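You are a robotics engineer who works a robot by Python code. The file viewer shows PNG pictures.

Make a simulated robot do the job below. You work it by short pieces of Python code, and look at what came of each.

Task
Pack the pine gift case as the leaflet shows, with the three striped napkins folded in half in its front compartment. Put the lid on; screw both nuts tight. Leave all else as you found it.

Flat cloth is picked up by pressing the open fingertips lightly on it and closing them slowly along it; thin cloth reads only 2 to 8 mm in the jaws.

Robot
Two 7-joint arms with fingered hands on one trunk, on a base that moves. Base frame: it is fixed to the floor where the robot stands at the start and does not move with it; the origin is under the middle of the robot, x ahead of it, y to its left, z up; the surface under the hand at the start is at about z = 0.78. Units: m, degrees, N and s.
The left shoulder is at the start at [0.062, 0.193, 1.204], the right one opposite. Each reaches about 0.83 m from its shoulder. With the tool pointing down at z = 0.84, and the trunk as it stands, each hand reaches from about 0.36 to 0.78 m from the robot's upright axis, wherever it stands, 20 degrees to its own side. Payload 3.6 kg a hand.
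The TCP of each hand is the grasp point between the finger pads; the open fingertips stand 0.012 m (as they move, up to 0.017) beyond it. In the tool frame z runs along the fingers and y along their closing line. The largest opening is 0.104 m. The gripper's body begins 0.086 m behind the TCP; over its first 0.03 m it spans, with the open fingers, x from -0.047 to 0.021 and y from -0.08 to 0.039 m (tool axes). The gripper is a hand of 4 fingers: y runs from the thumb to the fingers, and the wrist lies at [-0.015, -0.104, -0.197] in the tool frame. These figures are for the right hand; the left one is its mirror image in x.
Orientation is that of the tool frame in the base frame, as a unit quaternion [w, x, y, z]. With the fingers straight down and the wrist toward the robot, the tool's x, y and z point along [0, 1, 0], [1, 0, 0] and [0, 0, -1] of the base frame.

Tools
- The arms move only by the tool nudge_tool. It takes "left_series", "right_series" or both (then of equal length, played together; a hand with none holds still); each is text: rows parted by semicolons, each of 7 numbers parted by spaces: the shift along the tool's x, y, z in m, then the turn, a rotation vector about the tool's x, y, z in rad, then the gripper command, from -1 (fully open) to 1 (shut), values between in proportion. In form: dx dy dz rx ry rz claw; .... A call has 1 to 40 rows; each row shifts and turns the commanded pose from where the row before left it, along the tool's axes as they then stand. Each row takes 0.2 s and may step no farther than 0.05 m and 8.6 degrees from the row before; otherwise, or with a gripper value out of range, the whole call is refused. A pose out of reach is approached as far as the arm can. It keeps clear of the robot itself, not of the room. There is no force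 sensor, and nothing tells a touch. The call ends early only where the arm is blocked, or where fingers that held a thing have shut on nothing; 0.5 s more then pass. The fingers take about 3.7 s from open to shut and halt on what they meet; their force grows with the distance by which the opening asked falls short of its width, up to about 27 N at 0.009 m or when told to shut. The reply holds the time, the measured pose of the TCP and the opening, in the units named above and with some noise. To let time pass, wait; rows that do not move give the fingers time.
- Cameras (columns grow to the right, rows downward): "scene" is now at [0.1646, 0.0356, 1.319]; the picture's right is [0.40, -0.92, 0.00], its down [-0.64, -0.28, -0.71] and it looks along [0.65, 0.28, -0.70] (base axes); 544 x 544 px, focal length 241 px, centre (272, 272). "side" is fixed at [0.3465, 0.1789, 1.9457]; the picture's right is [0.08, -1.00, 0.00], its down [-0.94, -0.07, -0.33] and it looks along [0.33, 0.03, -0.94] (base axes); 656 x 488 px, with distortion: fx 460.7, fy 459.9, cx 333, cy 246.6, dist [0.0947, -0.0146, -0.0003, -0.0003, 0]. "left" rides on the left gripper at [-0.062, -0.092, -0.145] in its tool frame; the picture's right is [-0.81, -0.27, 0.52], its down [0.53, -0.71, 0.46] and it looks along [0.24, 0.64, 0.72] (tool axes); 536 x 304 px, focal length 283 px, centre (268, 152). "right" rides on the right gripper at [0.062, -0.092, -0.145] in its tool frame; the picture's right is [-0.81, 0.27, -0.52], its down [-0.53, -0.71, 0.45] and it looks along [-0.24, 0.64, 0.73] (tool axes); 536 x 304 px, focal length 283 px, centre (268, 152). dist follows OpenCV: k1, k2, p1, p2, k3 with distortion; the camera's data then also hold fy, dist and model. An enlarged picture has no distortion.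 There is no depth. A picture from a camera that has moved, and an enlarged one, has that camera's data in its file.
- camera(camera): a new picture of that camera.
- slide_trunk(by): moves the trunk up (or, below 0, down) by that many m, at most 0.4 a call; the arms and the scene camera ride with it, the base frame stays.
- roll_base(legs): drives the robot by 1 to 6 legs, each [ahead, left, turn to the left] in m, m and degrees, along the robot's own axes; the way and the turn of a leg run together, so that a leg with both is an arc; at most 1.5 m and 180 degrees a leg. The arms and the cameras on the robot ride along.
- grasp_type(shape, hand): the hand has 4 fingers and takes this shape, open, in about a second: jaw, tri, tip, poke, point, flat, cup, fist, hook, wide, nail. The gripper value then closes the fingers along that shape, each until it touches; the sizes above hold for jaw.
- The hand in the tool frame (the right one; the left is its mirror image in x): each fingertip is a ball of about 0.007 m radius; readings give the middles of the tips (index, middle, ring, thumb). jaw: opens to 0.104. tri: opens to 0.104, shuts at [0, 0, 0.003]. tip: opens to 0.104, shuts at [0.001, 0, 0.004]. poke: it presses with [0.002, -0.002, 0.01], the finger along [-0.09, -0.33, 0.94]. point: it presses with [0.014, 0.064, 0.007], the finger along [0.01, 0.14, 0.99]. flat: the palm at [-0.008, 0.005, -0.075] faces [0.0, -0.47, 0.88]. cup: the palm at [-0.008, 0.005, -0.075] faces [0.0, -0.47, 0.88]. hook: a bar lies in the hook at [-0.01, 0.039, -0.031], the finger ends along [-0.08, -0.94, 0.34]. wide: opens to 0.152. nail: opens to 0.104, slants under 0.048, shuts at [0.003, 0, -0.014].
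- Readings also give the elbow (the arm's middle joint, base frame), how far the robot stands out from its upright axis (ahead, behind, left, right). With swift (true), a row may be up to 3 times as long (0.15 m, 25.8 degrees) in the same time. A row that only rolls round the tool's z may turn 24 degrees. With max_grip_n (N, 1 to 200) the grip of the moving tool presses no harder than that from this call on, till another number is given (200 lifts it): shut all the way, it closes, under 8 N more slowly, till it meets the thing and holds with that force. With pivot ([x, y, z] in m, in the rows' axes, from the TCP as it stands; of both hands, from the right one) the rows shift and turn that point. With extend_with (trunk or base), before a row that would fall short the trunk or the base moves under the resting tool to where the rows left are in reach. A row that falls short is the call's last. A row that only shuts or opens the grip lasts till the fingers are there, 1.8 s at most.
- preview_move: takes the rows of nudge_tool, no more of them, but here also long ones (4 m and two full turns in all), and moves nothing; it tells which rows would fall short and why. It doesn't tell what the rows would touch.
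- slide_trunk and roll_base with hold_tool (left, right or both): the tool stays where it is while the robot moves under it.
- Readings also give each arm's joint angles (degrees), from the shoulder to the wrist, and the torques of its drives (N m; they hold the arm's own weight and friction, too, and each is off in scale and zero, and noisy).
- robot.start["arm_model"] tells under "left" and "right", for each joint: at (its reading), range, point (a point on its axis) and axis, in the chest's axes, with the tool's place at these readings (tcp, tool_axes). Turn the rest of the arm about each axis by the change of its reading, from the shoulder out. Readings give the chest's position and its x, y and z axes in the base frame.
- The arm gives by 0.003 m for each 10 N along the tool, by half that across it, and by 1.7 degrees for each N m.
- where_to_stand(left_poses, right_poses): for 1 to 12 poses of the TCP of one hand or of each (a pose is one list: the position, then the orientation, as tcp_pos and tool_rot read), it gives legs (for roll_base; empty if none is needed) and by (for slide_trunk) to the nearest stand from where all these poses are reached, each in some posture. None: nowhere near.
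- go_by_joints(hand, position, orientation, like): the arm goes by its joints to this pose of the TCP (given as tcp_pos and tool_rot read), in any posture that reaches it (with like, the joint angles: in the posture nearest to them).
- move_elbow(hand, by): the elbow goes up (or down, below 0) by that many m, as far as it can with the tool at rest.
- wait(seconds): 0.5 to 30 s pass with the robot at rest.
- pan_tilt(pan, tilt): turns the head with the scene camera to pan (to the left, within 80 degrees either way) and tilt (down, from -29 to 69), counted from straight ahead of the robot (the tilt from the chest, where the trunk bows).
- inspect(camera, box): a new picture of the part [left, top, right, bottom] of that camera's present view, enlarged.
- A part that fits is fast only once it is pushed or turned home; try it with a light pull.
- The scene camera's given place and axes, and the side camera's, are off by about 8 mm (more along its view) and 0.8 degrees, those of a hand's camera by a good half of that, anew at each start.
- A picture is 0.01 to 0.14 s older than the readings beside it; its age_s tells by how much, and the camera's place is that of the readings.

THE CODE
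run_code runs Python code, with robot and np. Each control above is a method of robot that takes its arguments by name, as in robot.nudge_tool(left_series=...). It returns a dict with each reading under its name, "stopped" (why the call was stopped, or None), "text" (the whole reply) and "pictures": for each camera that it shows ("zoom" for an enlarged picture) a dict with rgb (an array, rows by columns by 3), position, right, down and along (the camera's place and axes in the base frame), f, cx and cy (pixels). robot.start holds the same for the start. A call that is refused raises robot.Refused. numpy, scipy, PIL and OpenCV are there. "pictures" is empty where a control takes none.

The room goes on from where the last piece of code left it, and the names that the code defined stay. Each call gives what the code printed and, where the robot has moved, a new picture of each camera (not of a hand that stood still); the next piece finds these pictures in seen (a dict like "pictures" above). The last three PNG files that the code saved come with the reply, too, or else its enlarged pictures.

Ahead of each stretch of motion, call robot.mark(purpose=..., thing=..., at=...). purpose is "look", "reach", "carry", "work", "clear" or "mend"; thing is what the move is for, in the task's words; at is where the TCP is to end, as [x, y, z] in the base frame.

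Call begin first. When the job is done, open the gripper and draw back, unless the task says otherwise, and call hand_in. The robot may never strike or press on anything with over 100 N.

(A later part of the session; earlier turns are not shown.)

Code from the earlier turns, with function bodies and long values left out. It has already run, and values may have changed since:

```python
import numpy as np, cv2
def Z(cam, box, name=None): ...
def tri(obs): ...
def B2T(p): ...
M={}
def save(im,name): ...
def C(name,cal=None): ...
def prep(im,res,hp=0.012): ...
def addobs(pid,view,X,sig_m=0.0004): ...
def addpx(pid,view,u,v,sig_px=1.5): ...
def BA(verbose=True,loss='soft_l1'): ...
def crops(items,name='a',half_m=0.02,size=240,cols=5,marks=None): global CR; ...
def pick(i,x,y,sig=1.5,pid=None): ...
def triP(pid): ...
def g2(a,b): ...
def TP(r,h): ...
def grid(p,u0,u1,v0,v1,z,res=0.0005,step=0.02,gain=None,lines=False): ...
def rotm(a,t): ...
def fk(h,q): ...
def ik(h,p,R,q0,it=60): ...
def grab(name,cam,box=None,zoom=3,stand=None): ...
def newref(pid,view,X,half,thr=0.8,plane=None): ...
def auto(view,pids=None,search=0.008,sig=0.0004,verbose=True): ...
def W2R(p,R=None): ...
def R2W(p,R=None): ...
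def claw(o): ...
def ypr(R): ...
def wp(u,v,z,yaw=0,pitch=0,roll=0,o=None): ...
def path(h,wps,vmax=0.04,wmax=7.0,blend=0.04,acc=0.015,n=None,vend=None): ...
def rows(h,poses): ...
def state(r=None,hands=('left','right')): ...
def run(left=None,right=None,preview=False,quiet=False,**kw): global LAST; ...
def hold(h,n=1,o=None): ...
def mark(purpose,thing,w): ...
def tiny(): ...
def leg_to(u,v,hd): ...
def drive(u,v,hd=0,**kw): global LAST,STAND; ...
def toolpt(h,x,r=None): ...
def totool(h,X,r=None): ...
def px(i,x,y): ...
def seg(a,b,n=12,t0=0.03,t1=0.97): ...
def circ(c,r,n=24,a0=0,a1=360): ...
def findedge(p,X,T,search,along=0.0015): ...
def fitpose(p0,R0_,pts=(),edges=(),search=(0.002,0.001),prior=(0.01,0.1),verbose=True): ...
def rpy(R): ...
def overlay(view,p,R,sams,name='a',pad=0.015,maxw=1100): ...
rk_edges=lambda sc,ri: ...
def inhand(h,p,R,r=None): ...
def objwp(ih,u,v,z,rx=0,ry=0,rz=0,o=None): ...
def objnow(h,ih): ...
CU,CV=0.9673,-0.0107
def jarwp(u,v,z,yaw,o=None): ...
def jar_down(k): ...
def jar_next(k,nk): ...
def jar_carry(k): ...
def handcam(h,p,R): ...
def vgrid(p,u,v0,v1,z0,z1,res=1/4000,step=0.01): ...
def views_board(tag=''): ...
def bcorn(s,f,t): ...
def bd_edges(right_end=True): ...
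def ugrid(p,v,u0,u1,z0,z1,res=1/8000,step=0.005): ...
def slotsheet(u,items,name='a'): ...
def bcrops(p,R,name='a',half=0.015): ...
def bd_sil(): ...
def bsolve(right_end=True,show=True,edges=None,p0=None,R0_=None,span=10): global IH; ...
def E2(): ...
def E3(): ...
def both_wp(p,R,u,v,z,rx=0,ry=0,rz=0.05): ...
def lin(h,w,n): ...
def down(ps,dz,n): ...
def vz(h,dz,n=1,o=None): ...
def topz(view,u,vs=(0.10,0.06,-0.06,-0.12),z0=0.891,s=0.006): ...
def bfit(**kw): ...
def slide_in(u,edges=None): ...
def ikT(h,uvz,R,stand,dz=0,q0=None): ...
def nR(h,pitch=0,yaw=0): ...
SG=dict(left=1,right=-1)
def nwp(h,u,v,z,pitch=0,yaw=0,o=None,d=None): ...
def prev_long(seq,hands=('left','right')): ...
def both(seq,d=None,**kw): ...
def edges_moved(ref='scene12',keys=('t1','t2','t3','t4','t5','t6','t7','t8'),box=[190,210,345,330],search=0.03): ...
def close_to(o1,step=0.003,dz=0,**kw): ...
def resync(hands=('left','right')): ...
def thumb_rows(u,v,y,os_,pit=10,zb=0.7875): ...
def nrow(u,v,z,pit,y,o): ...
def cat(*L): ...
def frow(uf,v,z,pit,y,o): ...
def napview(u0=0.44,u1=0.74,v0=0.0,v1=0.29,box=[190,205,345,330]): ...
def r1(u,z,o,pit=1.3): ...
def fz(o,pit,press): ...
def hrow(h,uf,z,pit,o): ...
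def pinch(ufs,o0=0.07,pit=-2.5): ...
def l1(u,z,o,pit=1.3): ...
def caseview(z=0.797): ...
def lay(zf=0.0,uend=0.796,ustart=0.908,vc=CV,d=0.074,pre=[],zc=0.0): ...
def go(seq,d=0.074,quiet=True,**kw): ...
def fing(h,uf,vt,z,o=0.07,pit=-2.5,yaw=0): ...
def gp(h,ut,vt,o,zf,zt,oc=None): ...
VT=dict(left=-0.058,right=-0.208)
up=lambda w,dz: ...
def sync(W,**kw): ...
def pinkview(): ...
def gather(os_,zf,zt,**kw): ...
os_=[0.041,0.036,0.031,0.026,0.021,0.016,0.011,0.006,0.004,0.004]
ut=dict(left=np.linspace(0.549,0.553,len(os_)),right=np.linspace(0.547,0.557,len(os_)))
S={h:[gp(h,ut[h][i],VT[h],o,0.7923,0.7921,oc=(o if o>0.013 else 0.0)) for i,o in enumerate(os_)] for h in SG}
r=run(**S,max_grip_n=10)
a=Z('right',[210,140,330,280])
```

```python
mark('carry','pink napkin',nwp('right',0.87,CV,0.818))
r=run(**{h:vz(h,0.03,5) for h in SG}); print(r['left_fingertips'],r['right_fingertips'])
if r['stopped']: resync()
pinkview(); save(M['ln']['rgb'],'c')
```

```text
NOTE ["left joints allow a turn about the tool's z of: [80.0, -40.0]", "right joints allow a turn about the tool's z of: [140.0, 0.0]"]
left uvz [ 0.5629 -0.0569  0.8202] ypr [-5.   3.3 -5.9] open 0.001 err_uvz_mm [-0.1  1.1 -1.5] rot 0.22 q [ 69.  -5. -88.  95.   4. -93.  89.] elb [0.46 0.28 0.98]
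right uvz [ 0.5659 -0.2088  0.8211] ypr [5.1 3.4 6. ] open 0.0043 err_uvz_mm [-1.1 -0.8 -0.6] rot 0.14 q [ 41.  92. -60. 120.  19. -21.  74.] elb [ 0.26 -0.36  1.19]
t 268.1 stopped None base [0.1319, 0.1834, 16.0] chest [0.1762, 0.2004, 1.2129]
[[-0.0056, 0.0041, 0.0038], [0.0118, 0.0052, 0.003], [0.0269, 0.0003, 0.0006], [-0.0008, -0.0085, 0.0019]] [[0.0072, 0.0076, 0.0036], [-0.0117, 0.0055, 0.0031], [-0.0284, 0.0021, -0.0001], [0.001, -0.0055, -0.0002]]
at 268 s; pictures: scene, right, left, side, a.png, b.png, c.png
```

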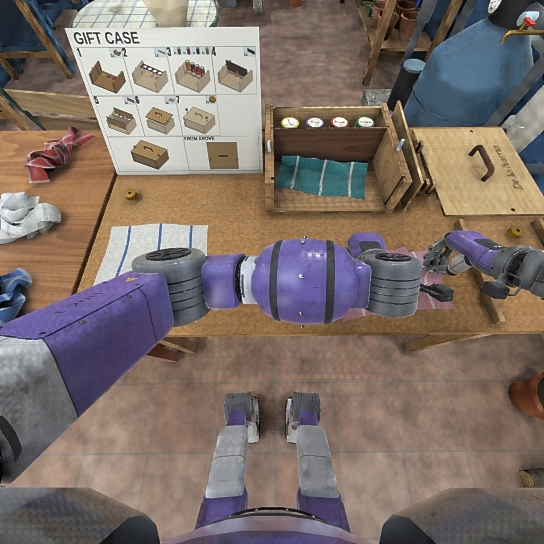

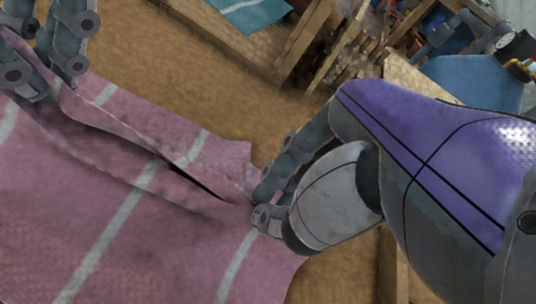

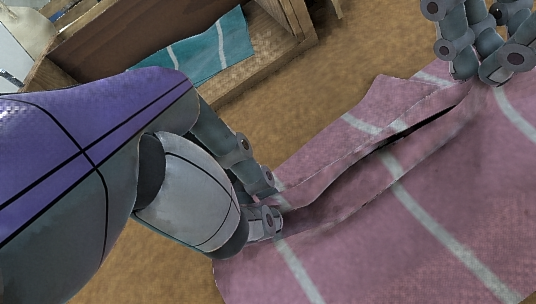

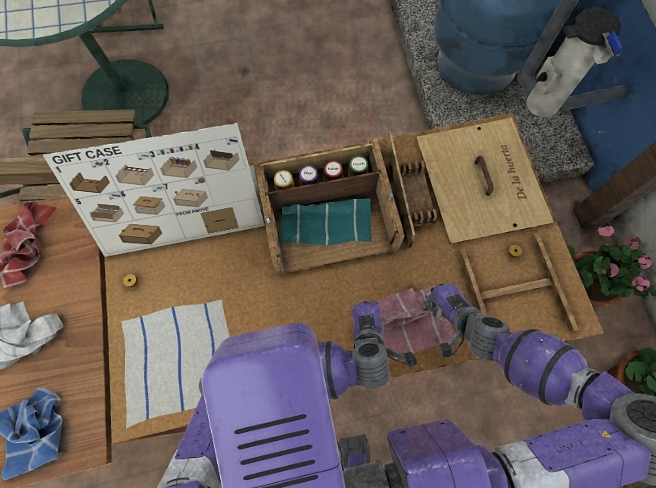

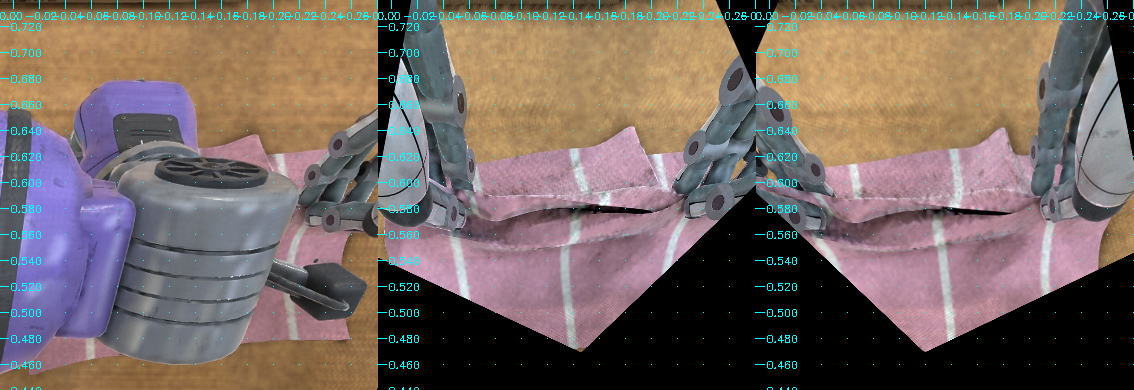

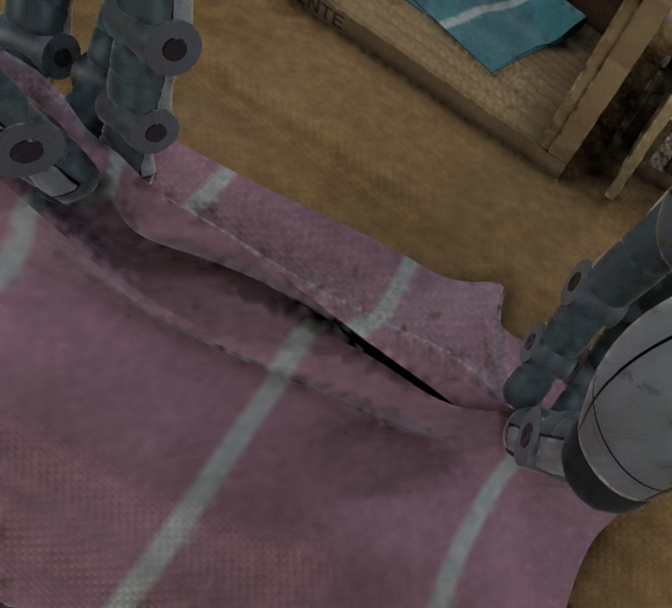

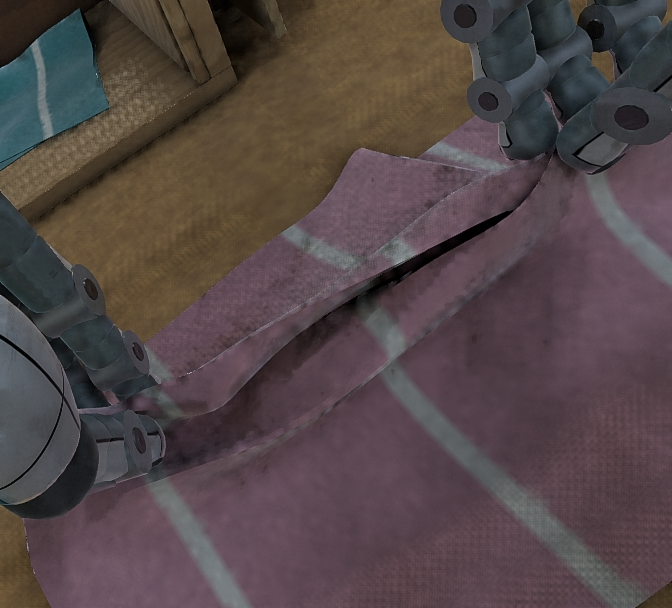

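```python
vc=CV-0.002
ok=go([(0.585,-0.133,0.875,10,0,0.0),(0.625,-0.08,0.908,15,0,0.0),(0.675,vc,0.91,18,0,0.0)],d=0.075,acc=0.005,vmax=0.02,blend=0.035,quiet=False)
grab('ln','left',None,2); grab('rn','right',None,2); grab('sn','scene',[250,150,440,280],4)
save(np.vstack([M['ln']['rgb'],M['rn']['rgb']]),'b')
save(np.vstack([vgrid(C(v),0.685,-0.17,0.15,0.78,0.94,1/2600,0.02) for v in ('ln','rn','sn')]),'a')
```

```text
NOTE ["left joints allow a turn about the tool's z of: [80.0, -60.0]", "right joints allow a turn about the tool's z of: [120.0, -20.0]"]
left uvz [0.6748 0.0633 0.9083] ypr [-5.3 17.9 -5.8] open 0.0 err_uvz_mm [-0.2  1.  -1.7] rot 0.33 q [ 80.  18. -82. 113.   4. -87.  84.] elb [0.5  0.4  1.03]
right uvz [ 0.6736 -0.0892  0.9091] ypr [ 5.1 18.1  5.8] open 0.0043 err_uvz_mm [-1.4 -1.5 -0.9] rot 0.21 q [ 56.  72. -55. 127.  17. -46.  70.] elb [ 0.32 -0.34  1.11]
t 271.5 stopped None base [0.1319, 0.1834, 16.0] chest [0.1763, 0.2004, 1.2126]
at 272 s; pictures: scene, right, left, side, b.png, a.png
```

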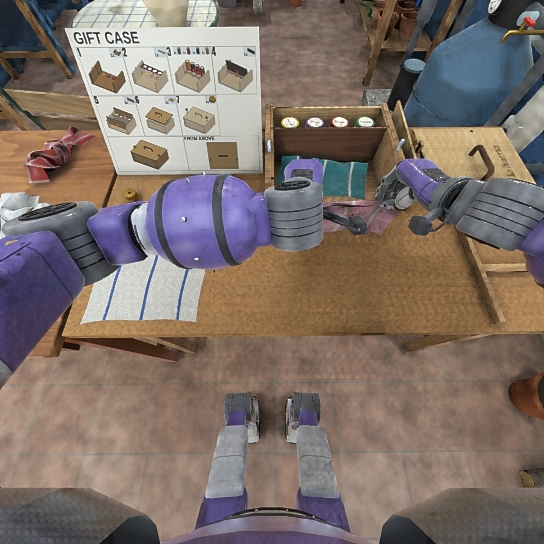

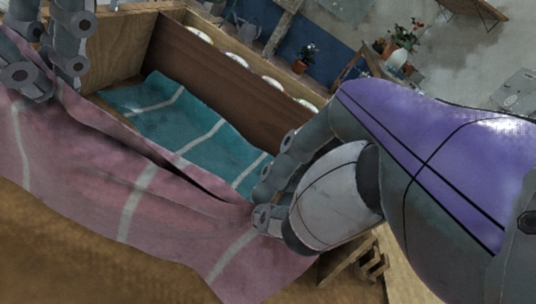

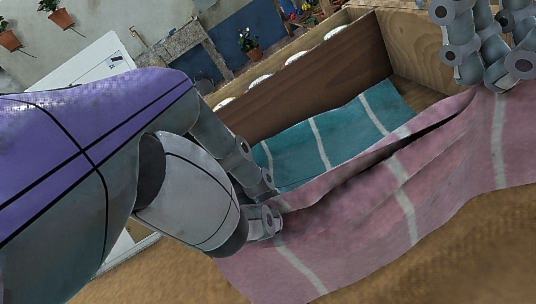

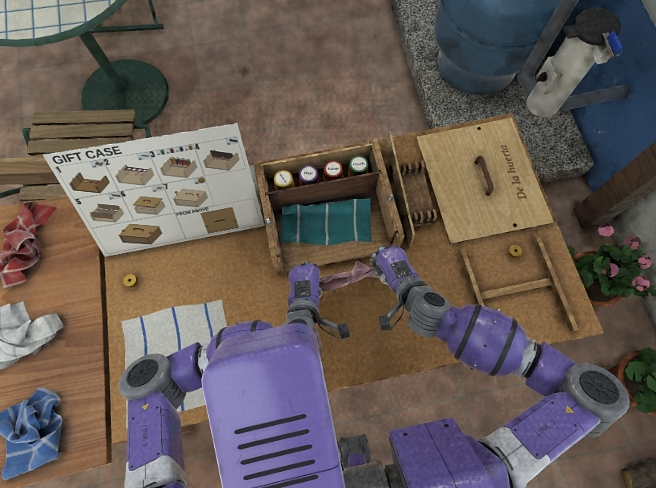

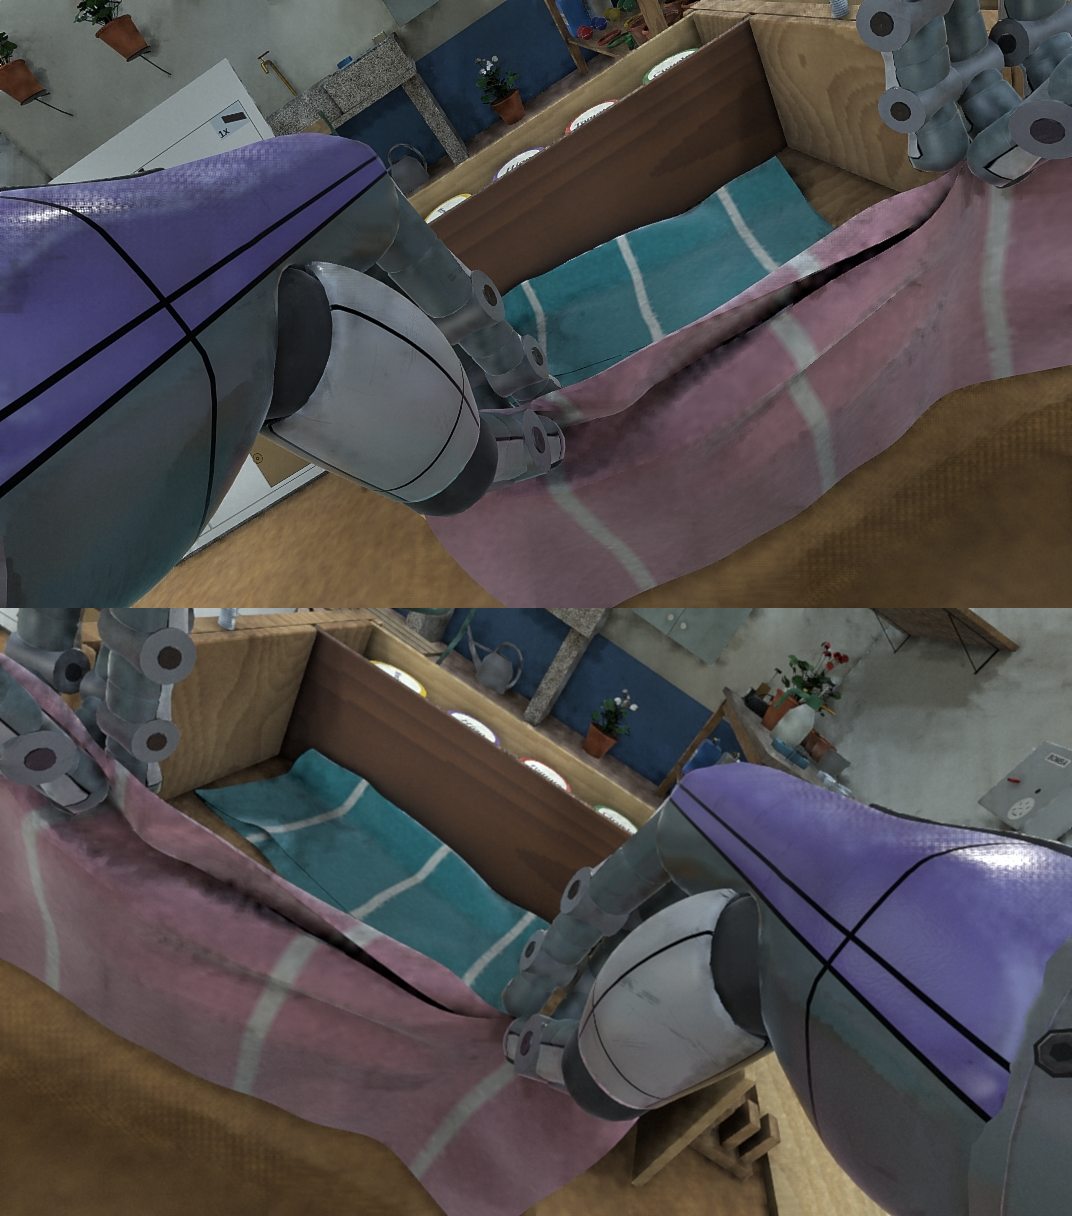

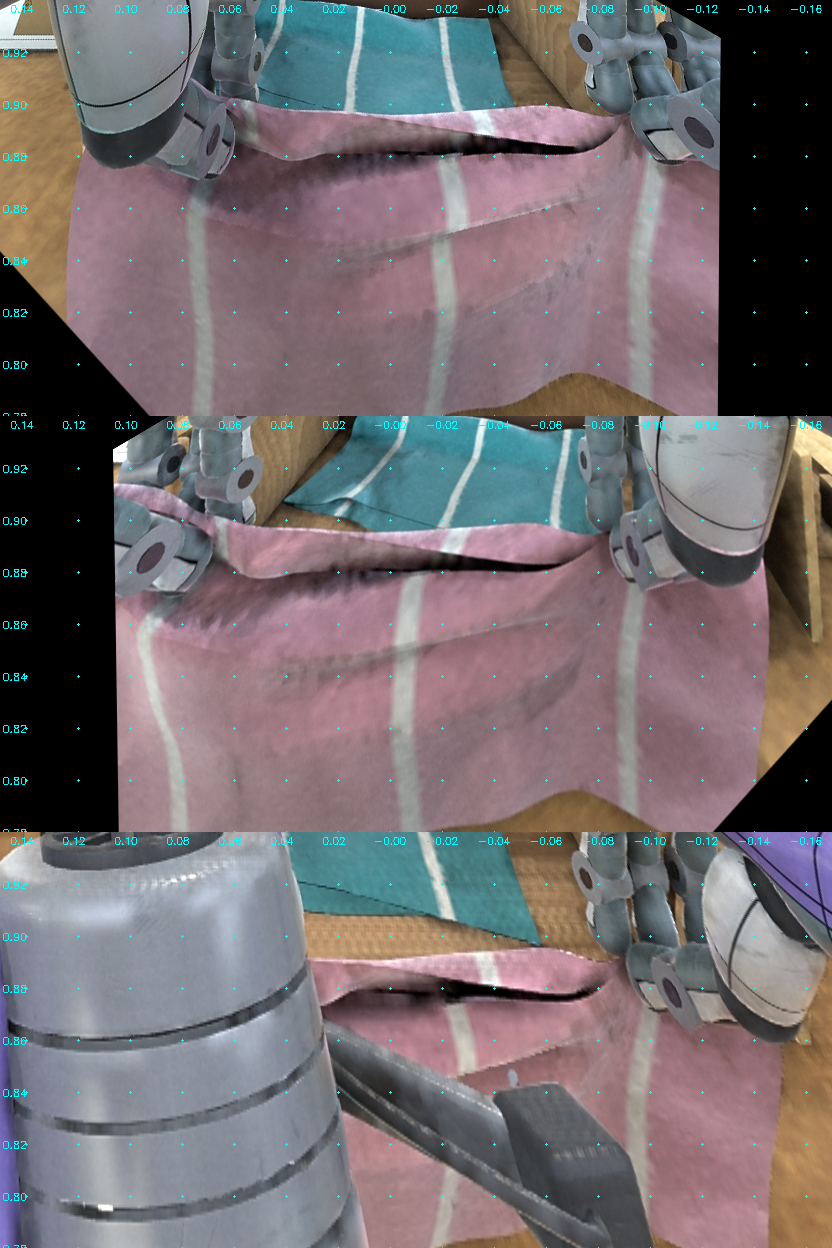

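```python
for uu,pp in ((0.55,30),(0.55,42),(0.60,42)):
    S=both([(uu+0.08,vc,0.89,22,0,0.0),(uu,vc,0.803,pp,0,0.0)],d=0.075,acc=0.006,vmax=0.02)
    r=robot.preview_move(**{h+'_series':rows(h,p) for h,p in S.items()}); print(uu,pp,r['text'][:400].split('\n')[0:2])
L_,R_=C('ln'),C('rn')
for n,a,b in [('near c',(828,484),(243,483)),('near r',(1003,378),(418,567)),('near l',(645,587),(55,383))]:
    X,e=tri([(L_,*a),(R_,*b)]); print(n,B2T(X),np.round(e,4))
```

```text
0.55 30 ['every row is in reach', 'left fingertips at the last pose, as now bent (base frame): [[0.514, 0.211, 0.8], [0.512, 0.228, 0.8], [0.505, 0.243, 0.799], [0.502, 0.215, 0.796]]']
0.55 42 ['every row is in reach', 'left fingertips at the last pose, as now bent (base frame): [[0.514, 0.211, 0.801], [0.512, 0.228, 0.801], [0.506, 0.244, 0.799], [0.503, 0.216, 0.794]]']
0.6 42 ['every row is in reach', 'left fingertips at the last pose, as now bent (base frame): [[0.562, 0.226, 0.801], [0.56, 0.242, 0.801], [0.554, 0.258, 0.799], [0.551, 0.23, 0.794]]']
near c [ 0.674  -0.0127  0.799 ] [0.0006 0.0006]
near r [ 0.6813 -0.093   0.794 ] [0.0003 0.0003]
near l [0.6774 0.0718 0.7913] [0.001 0.001]
at 272 s; pictures: scene, side
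```

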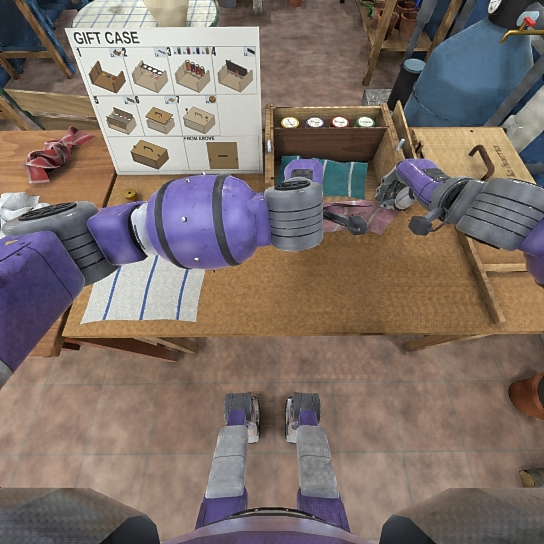

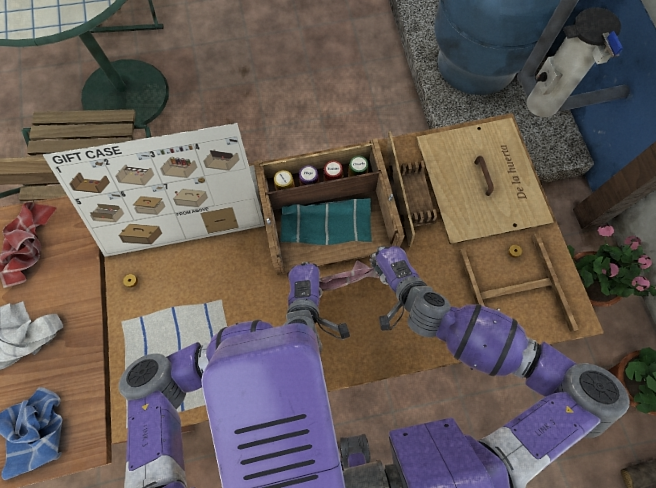

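```python
mark('mend','pink napkin',nwp('right',0.545,vc,0.802,35,0,0,0.075))
ok=go([(0.662,vc,0.894,19,0,0.0),(0.607,vc,0.868,25,0,0.0),(0.567,vc,0.83,31,0,0.0),(0.545,vc,0.803,35,0,0.0)],d=0.075,acc=0.006,vmax=0.015,blend=0.02,quiet=False)
def tabview(z=0.784):
    grab('ln','left',None,2); grab('rn','right',None,2); grab('dn','side',[265,255,430,370],4); grab('sn','scene',[255,205,430,320],4)
    save(np.vstack([np.hstack([grid(C(vw),0.49,0.72,-0.17,0.15,z,1/1700,step=0.02) for vw in vs]) for vs in (('dn','sn'),('ln','rn'))]),'a')
    save(np.vstack([M['ln']['rgb'],M['rn']['rgb']]),'b')
tabview()
```

```text
NOTE ["left joints allow a turn about the tool's z of: [140.0, -100.0]", "right joints allow a turn about the tool's z of: [140.0, -60.0]"]
left uvz [0.5447 0.0631 0.8024] ypr [-5.  34.9 -5.8] open 0.0 err_uvz_mm [-0.3  0.8 -0.6] rot 0.2 q [  62.   16. -108.  111.  -41.  -96.  102.] elb [0.42 0.39 0.95]
right uvz [ 0.5433 -0.088   0.8017] ypr [ 5.2 35.1  6. ] open 0.003 err_uvz_mm [-1.7 -0.3 -1.3] rot 0.17 q [ 14.  71. -55. 124. -68. -50. 124.] elb [ 0.23 -0.34  1.08]
t 275.0 stopped None base [0.1319, 0.1834, 16.0] chest [0.1761, 0.2004, 1.2129]
at 275 s; pictures: scene, right, left, side, a.png, b.png
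```

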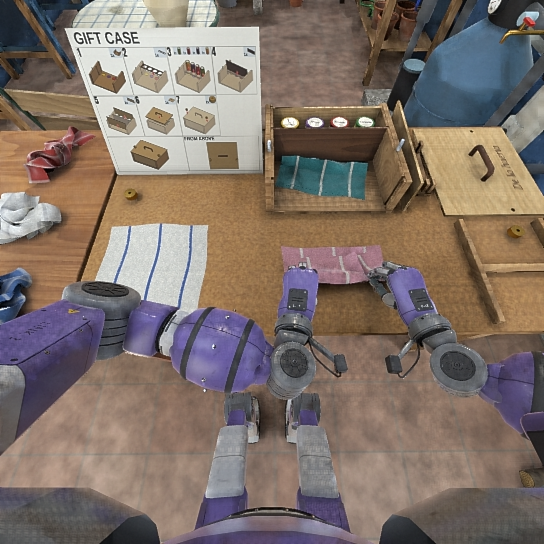

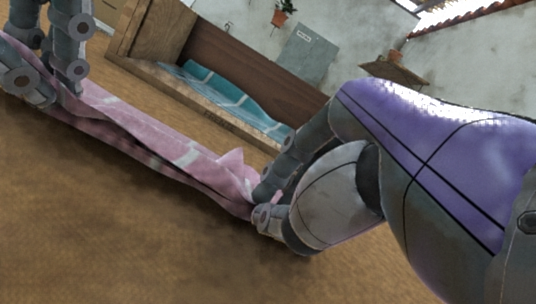

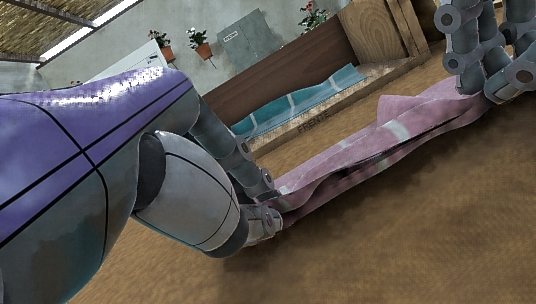

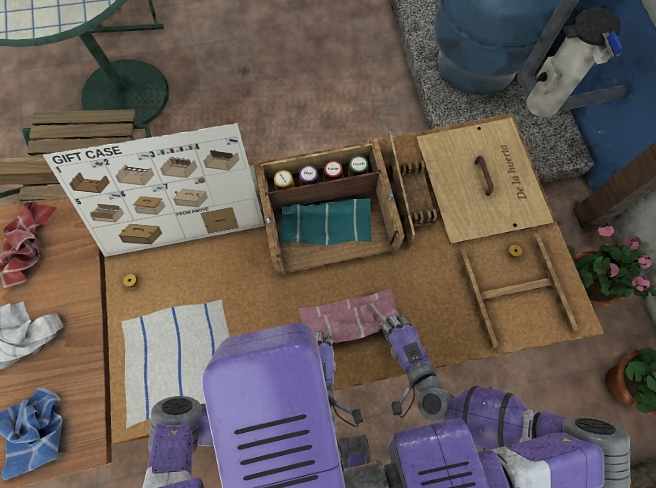

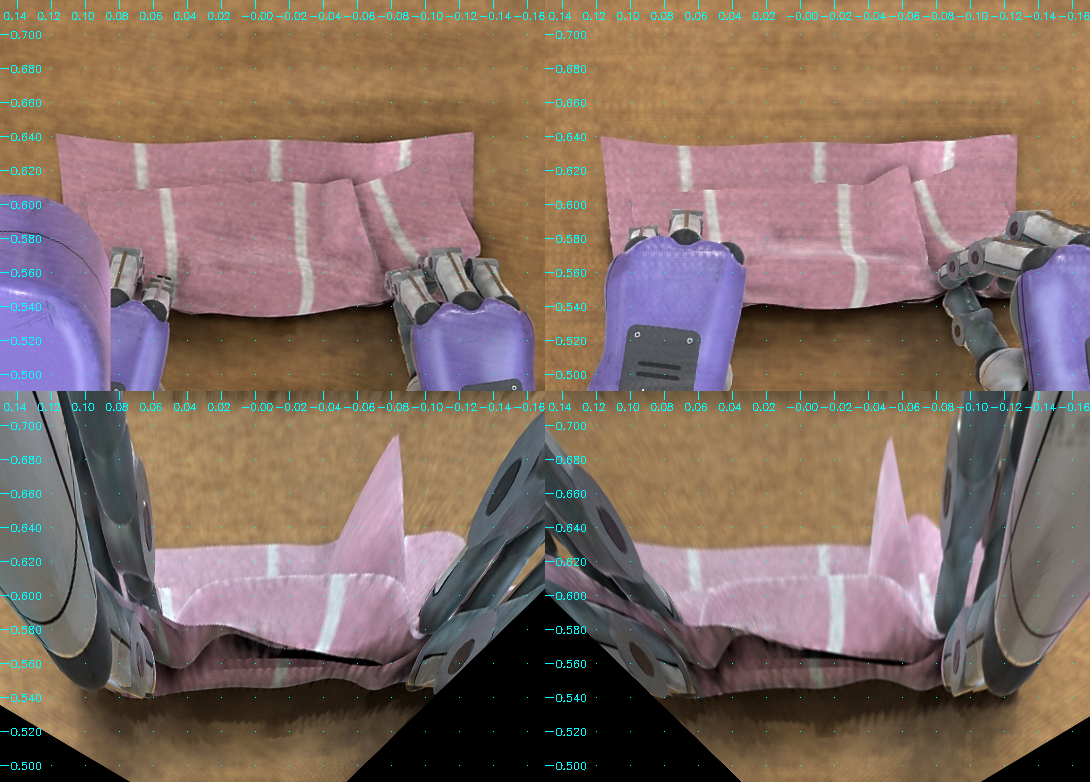

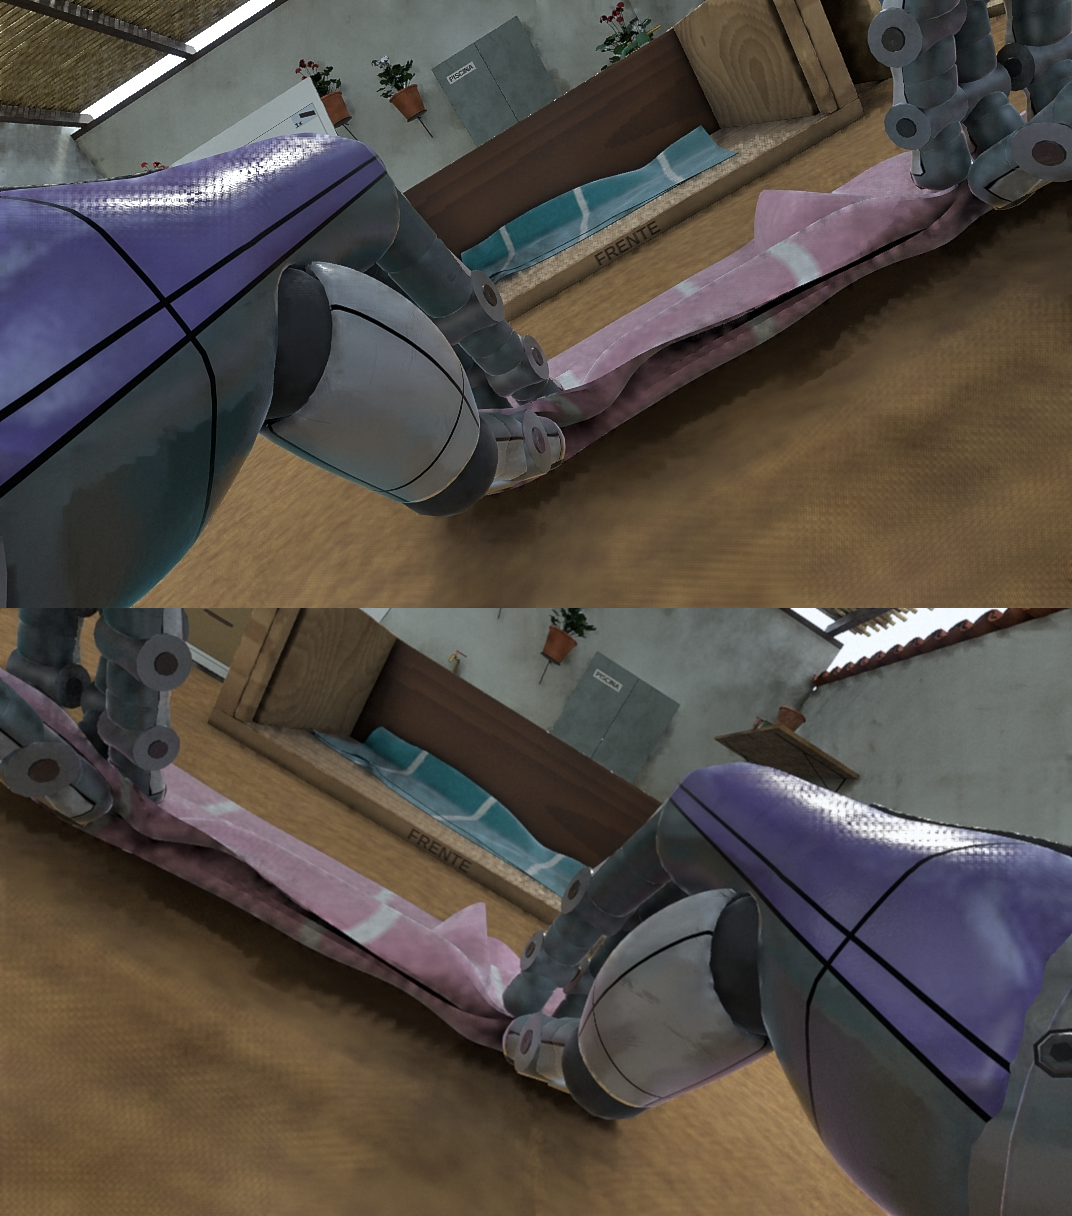

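```python
S={h:lin(h,nwp(h,0.544,vc,0.808,32,0,0.024,0.075),4) for h in SG}
r=run(**S,quiet=True)
if r['stopped']: resync()
ok=go([(0.540,vc,0.83,20,0,0.04),(0.548,vc,0.836,0,0,0.07)],d=0.075,acc=0.005,vmax=0.015,wmax=5,blend=0.02,quiet=False)
tabview()
```

```text
NOTE ["left joints allow a turn about the tool's z of: [130.0, -90.0]", "right joints allow a turn about the tool's z of: [130.0, -50.0]"]
NOTE ["left joints allow a turn about the tool's z of: [80.0, -20.0]", "right joints allow a turn about the tool's z of: [100.0, -30.0]"]
left uvz [0.547  0.064  0.8348] ypr [-5.  -0.2 -5.9] open 0.0698 err_uvz_mm [-1.   1.7 -1.2] rot 0.21 q [ 67.  16. -84. 120.   8. -97.  86.] elb [0.45 0.39 0.98]
right uvz [ 0.5468 -0.0891  0.8353] ypr [5.  0.  6.3] open 0.0705 err_uvz_mm [-1.2 -1.4 -0.7] rot 0.27 q [ 40.  78. -52. 136.  21. -50.  71.] elb [ 0.28 -0.35  1.12]
t 278.5 stopped None base [0.1319, 0.1833, 16.0] chest [0.1762, 0.2003, 1.2128]
at 278 s; pictures: scene, right, left, side, a.png, b.png
```

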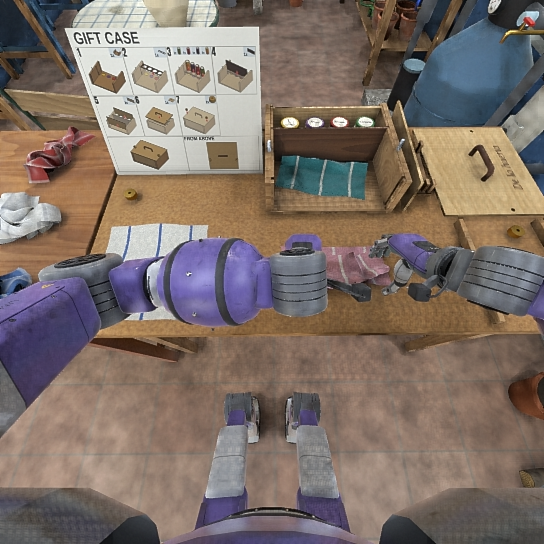

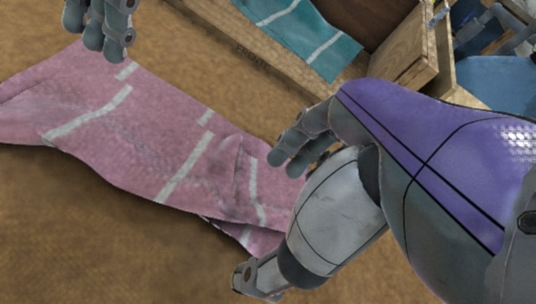

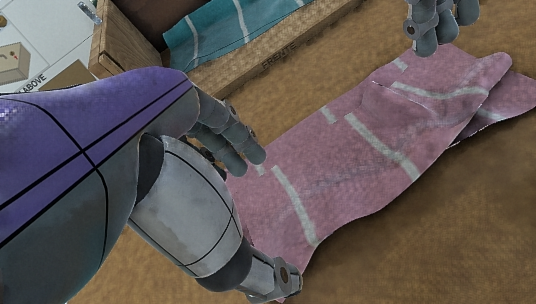

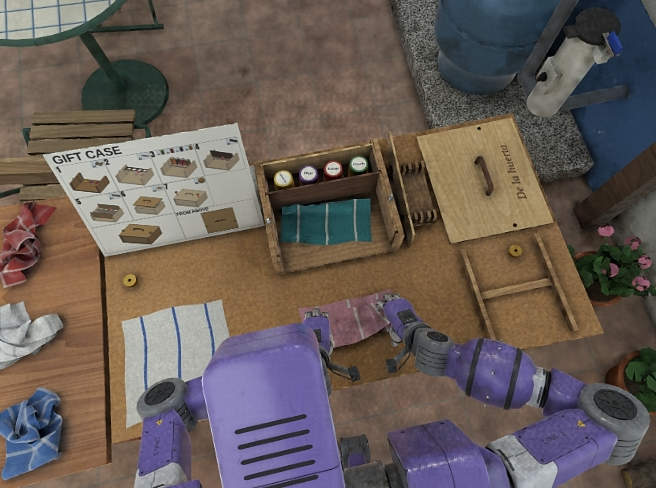

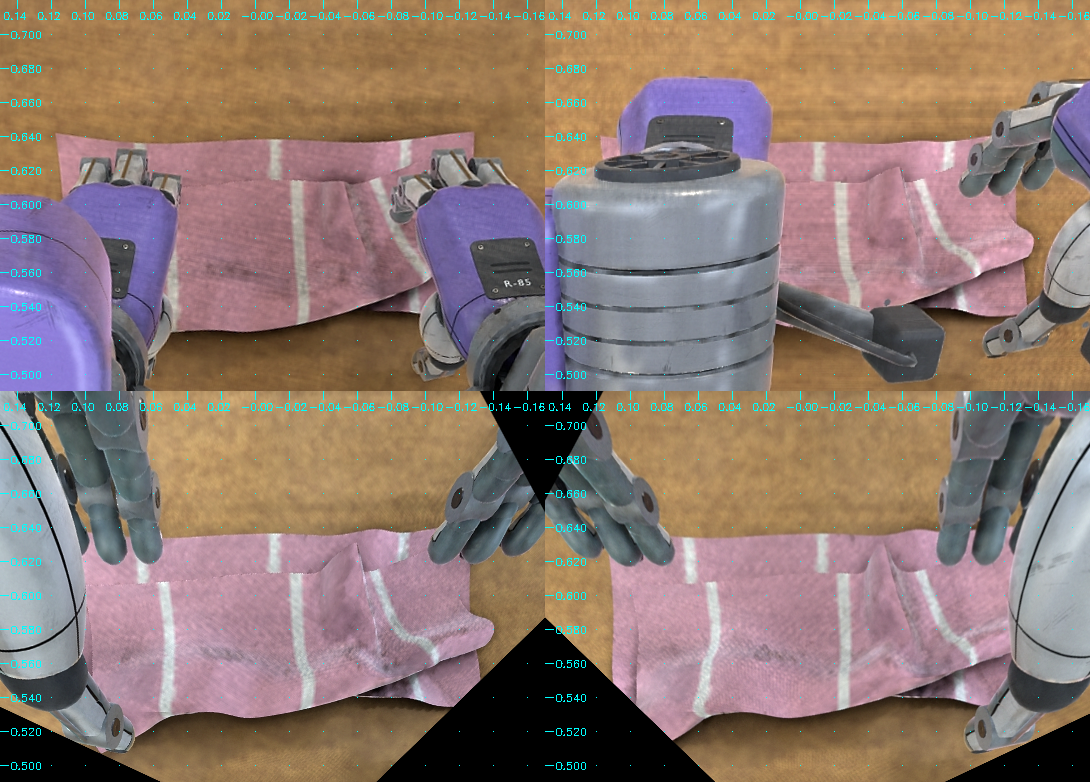

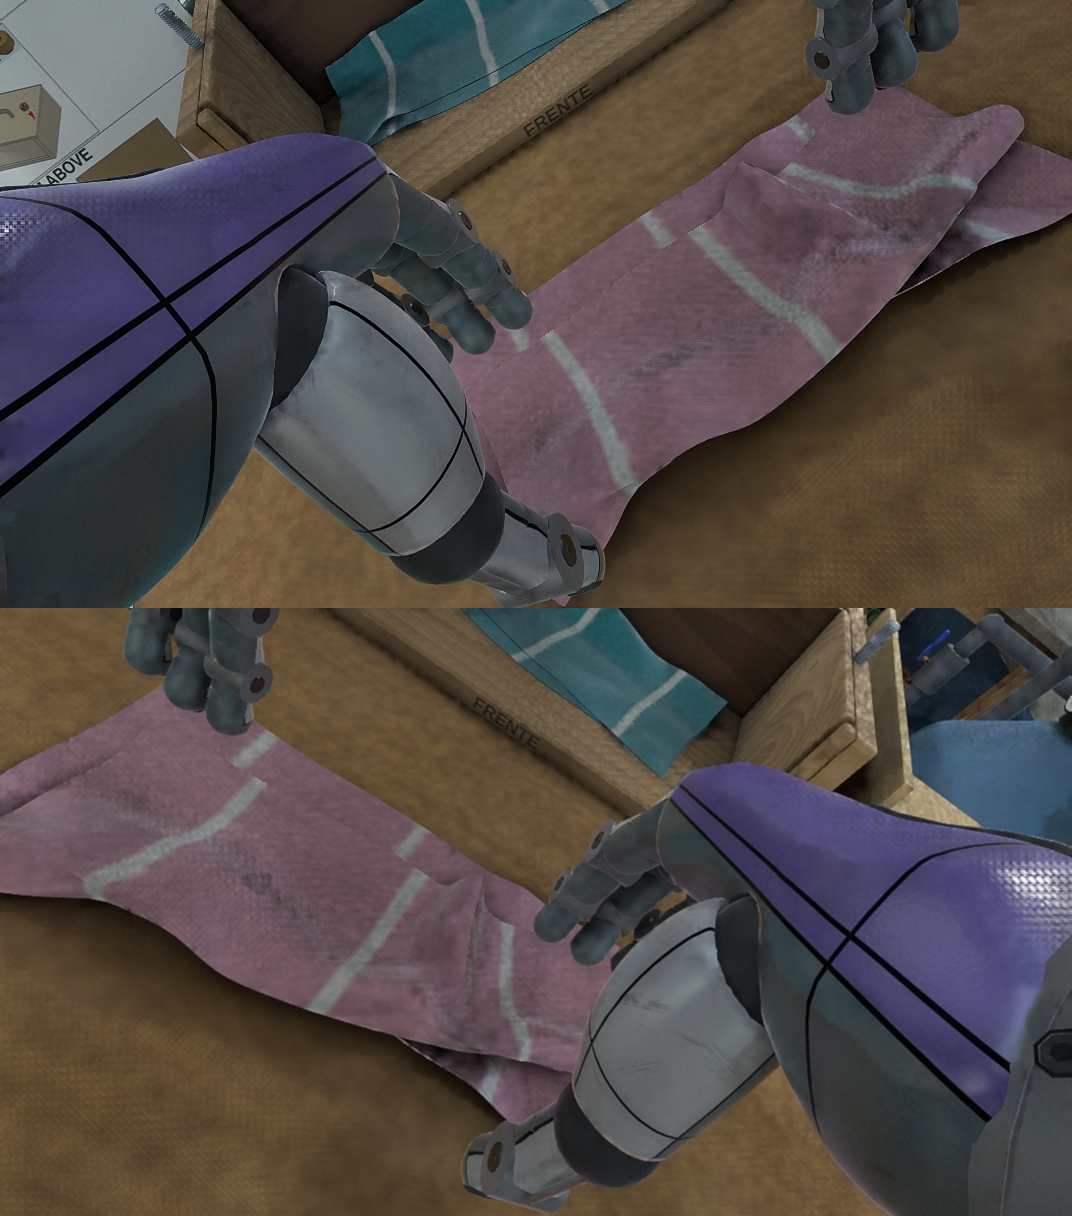

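```python
def fp(h,uf,vt,zf,o=0.10,pit=-7):
    g=o/2+0.008; p=np.radians(pit)
    return nwp(h,uf-g*np.cos(p)-0.005*np.sin(p),vt,zf-g*np.sin(p),pit,0,o,0.0)
st=dict(left=(0.596,0.062),right=(0.603,-0.085)); en=dict(left=(0.646,0.077),right=(0.661,-0.104))
W={h:[fp(h,*st[h],0.806),fp(h,*st[h],0.7925)] for h in SG}
S=sync(W,vmax=0.012,acc=0.005,vend=0.002,blend=0.01)
n=11
for h in SG: S[h]+=[fp(h,*(np.array(st[h])+(np.array(en[h])-st[h])*k/n),0.7925) for k in range(1,n+1)]
r=run(**S,preview=True)
if 'every row is in reach' in r['text']:
    r=run(**S); print(r['left_fingertips'],r['right_fingertips'])
    if r['stopped']: resync()
    tabview()
```

```text
18 rows; every row is in reach
left fingertips at the last pose, as now bent (base frame): [[0.584, 0.244, 0.79], [0.58, 0.261, 0.788], [0.577, 0.277, 0.789], [0.5, 0.233, 0.8]]
right fingertips at the last pose, as now bent (base frame): [[0.644, 0.091, 0.79], [0.65, 0.075, 0.788], [0.657, 0.06, 0.789], [0.568, 0.055, 0.8]]
NOTE ["left joints allow a turn about the tool's z of: [220.0, -100.0]", "right joints allow a turn about the tool's z of: [130.0, -200.0]"]
left uvz [0.5877 0.0779 0.8003] ypr [-5.2 -6.6 -6.1] open 0.096 err_uvz_mm [-1.3  0.9  0.7] rot 0.5 q [ 68.  18. -79. 110.  17. -86.  80.] elb [0.46 0.4  0.98]
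right uvz [ 0.602  -0.1044  0.8001] ypr [ 5.3 -6.3  6. ] open 0.1 err_uvz_mm [-2.1 -0.4  0.5] rot 0.79 q [ 50.  68. -55. 118.  38. -51.  53.] elb [ 0.32 -0.33  1.09]
t 282.6 stopped None base [0.1319, 0.1833, 16.0] chest [0.1752, 0.2003, 1.2126]
[[-0.0062, 0.0573, 0.0029], [0.0108, 0.0558, 0.0052], [0.0271, 0.0568, 0.0007], [-0.0001, -0.0579, 0.0019]] [[0.0064, 0.0557, 0.0032], [-0.0107, 0.0556, 0.0036], [-0.0284, 0.0579, 0.0012], [-0.0002, -0.0579, 0.0028]]
at 283 s; pictures: scene, right, left, side, a.png, b.png
```

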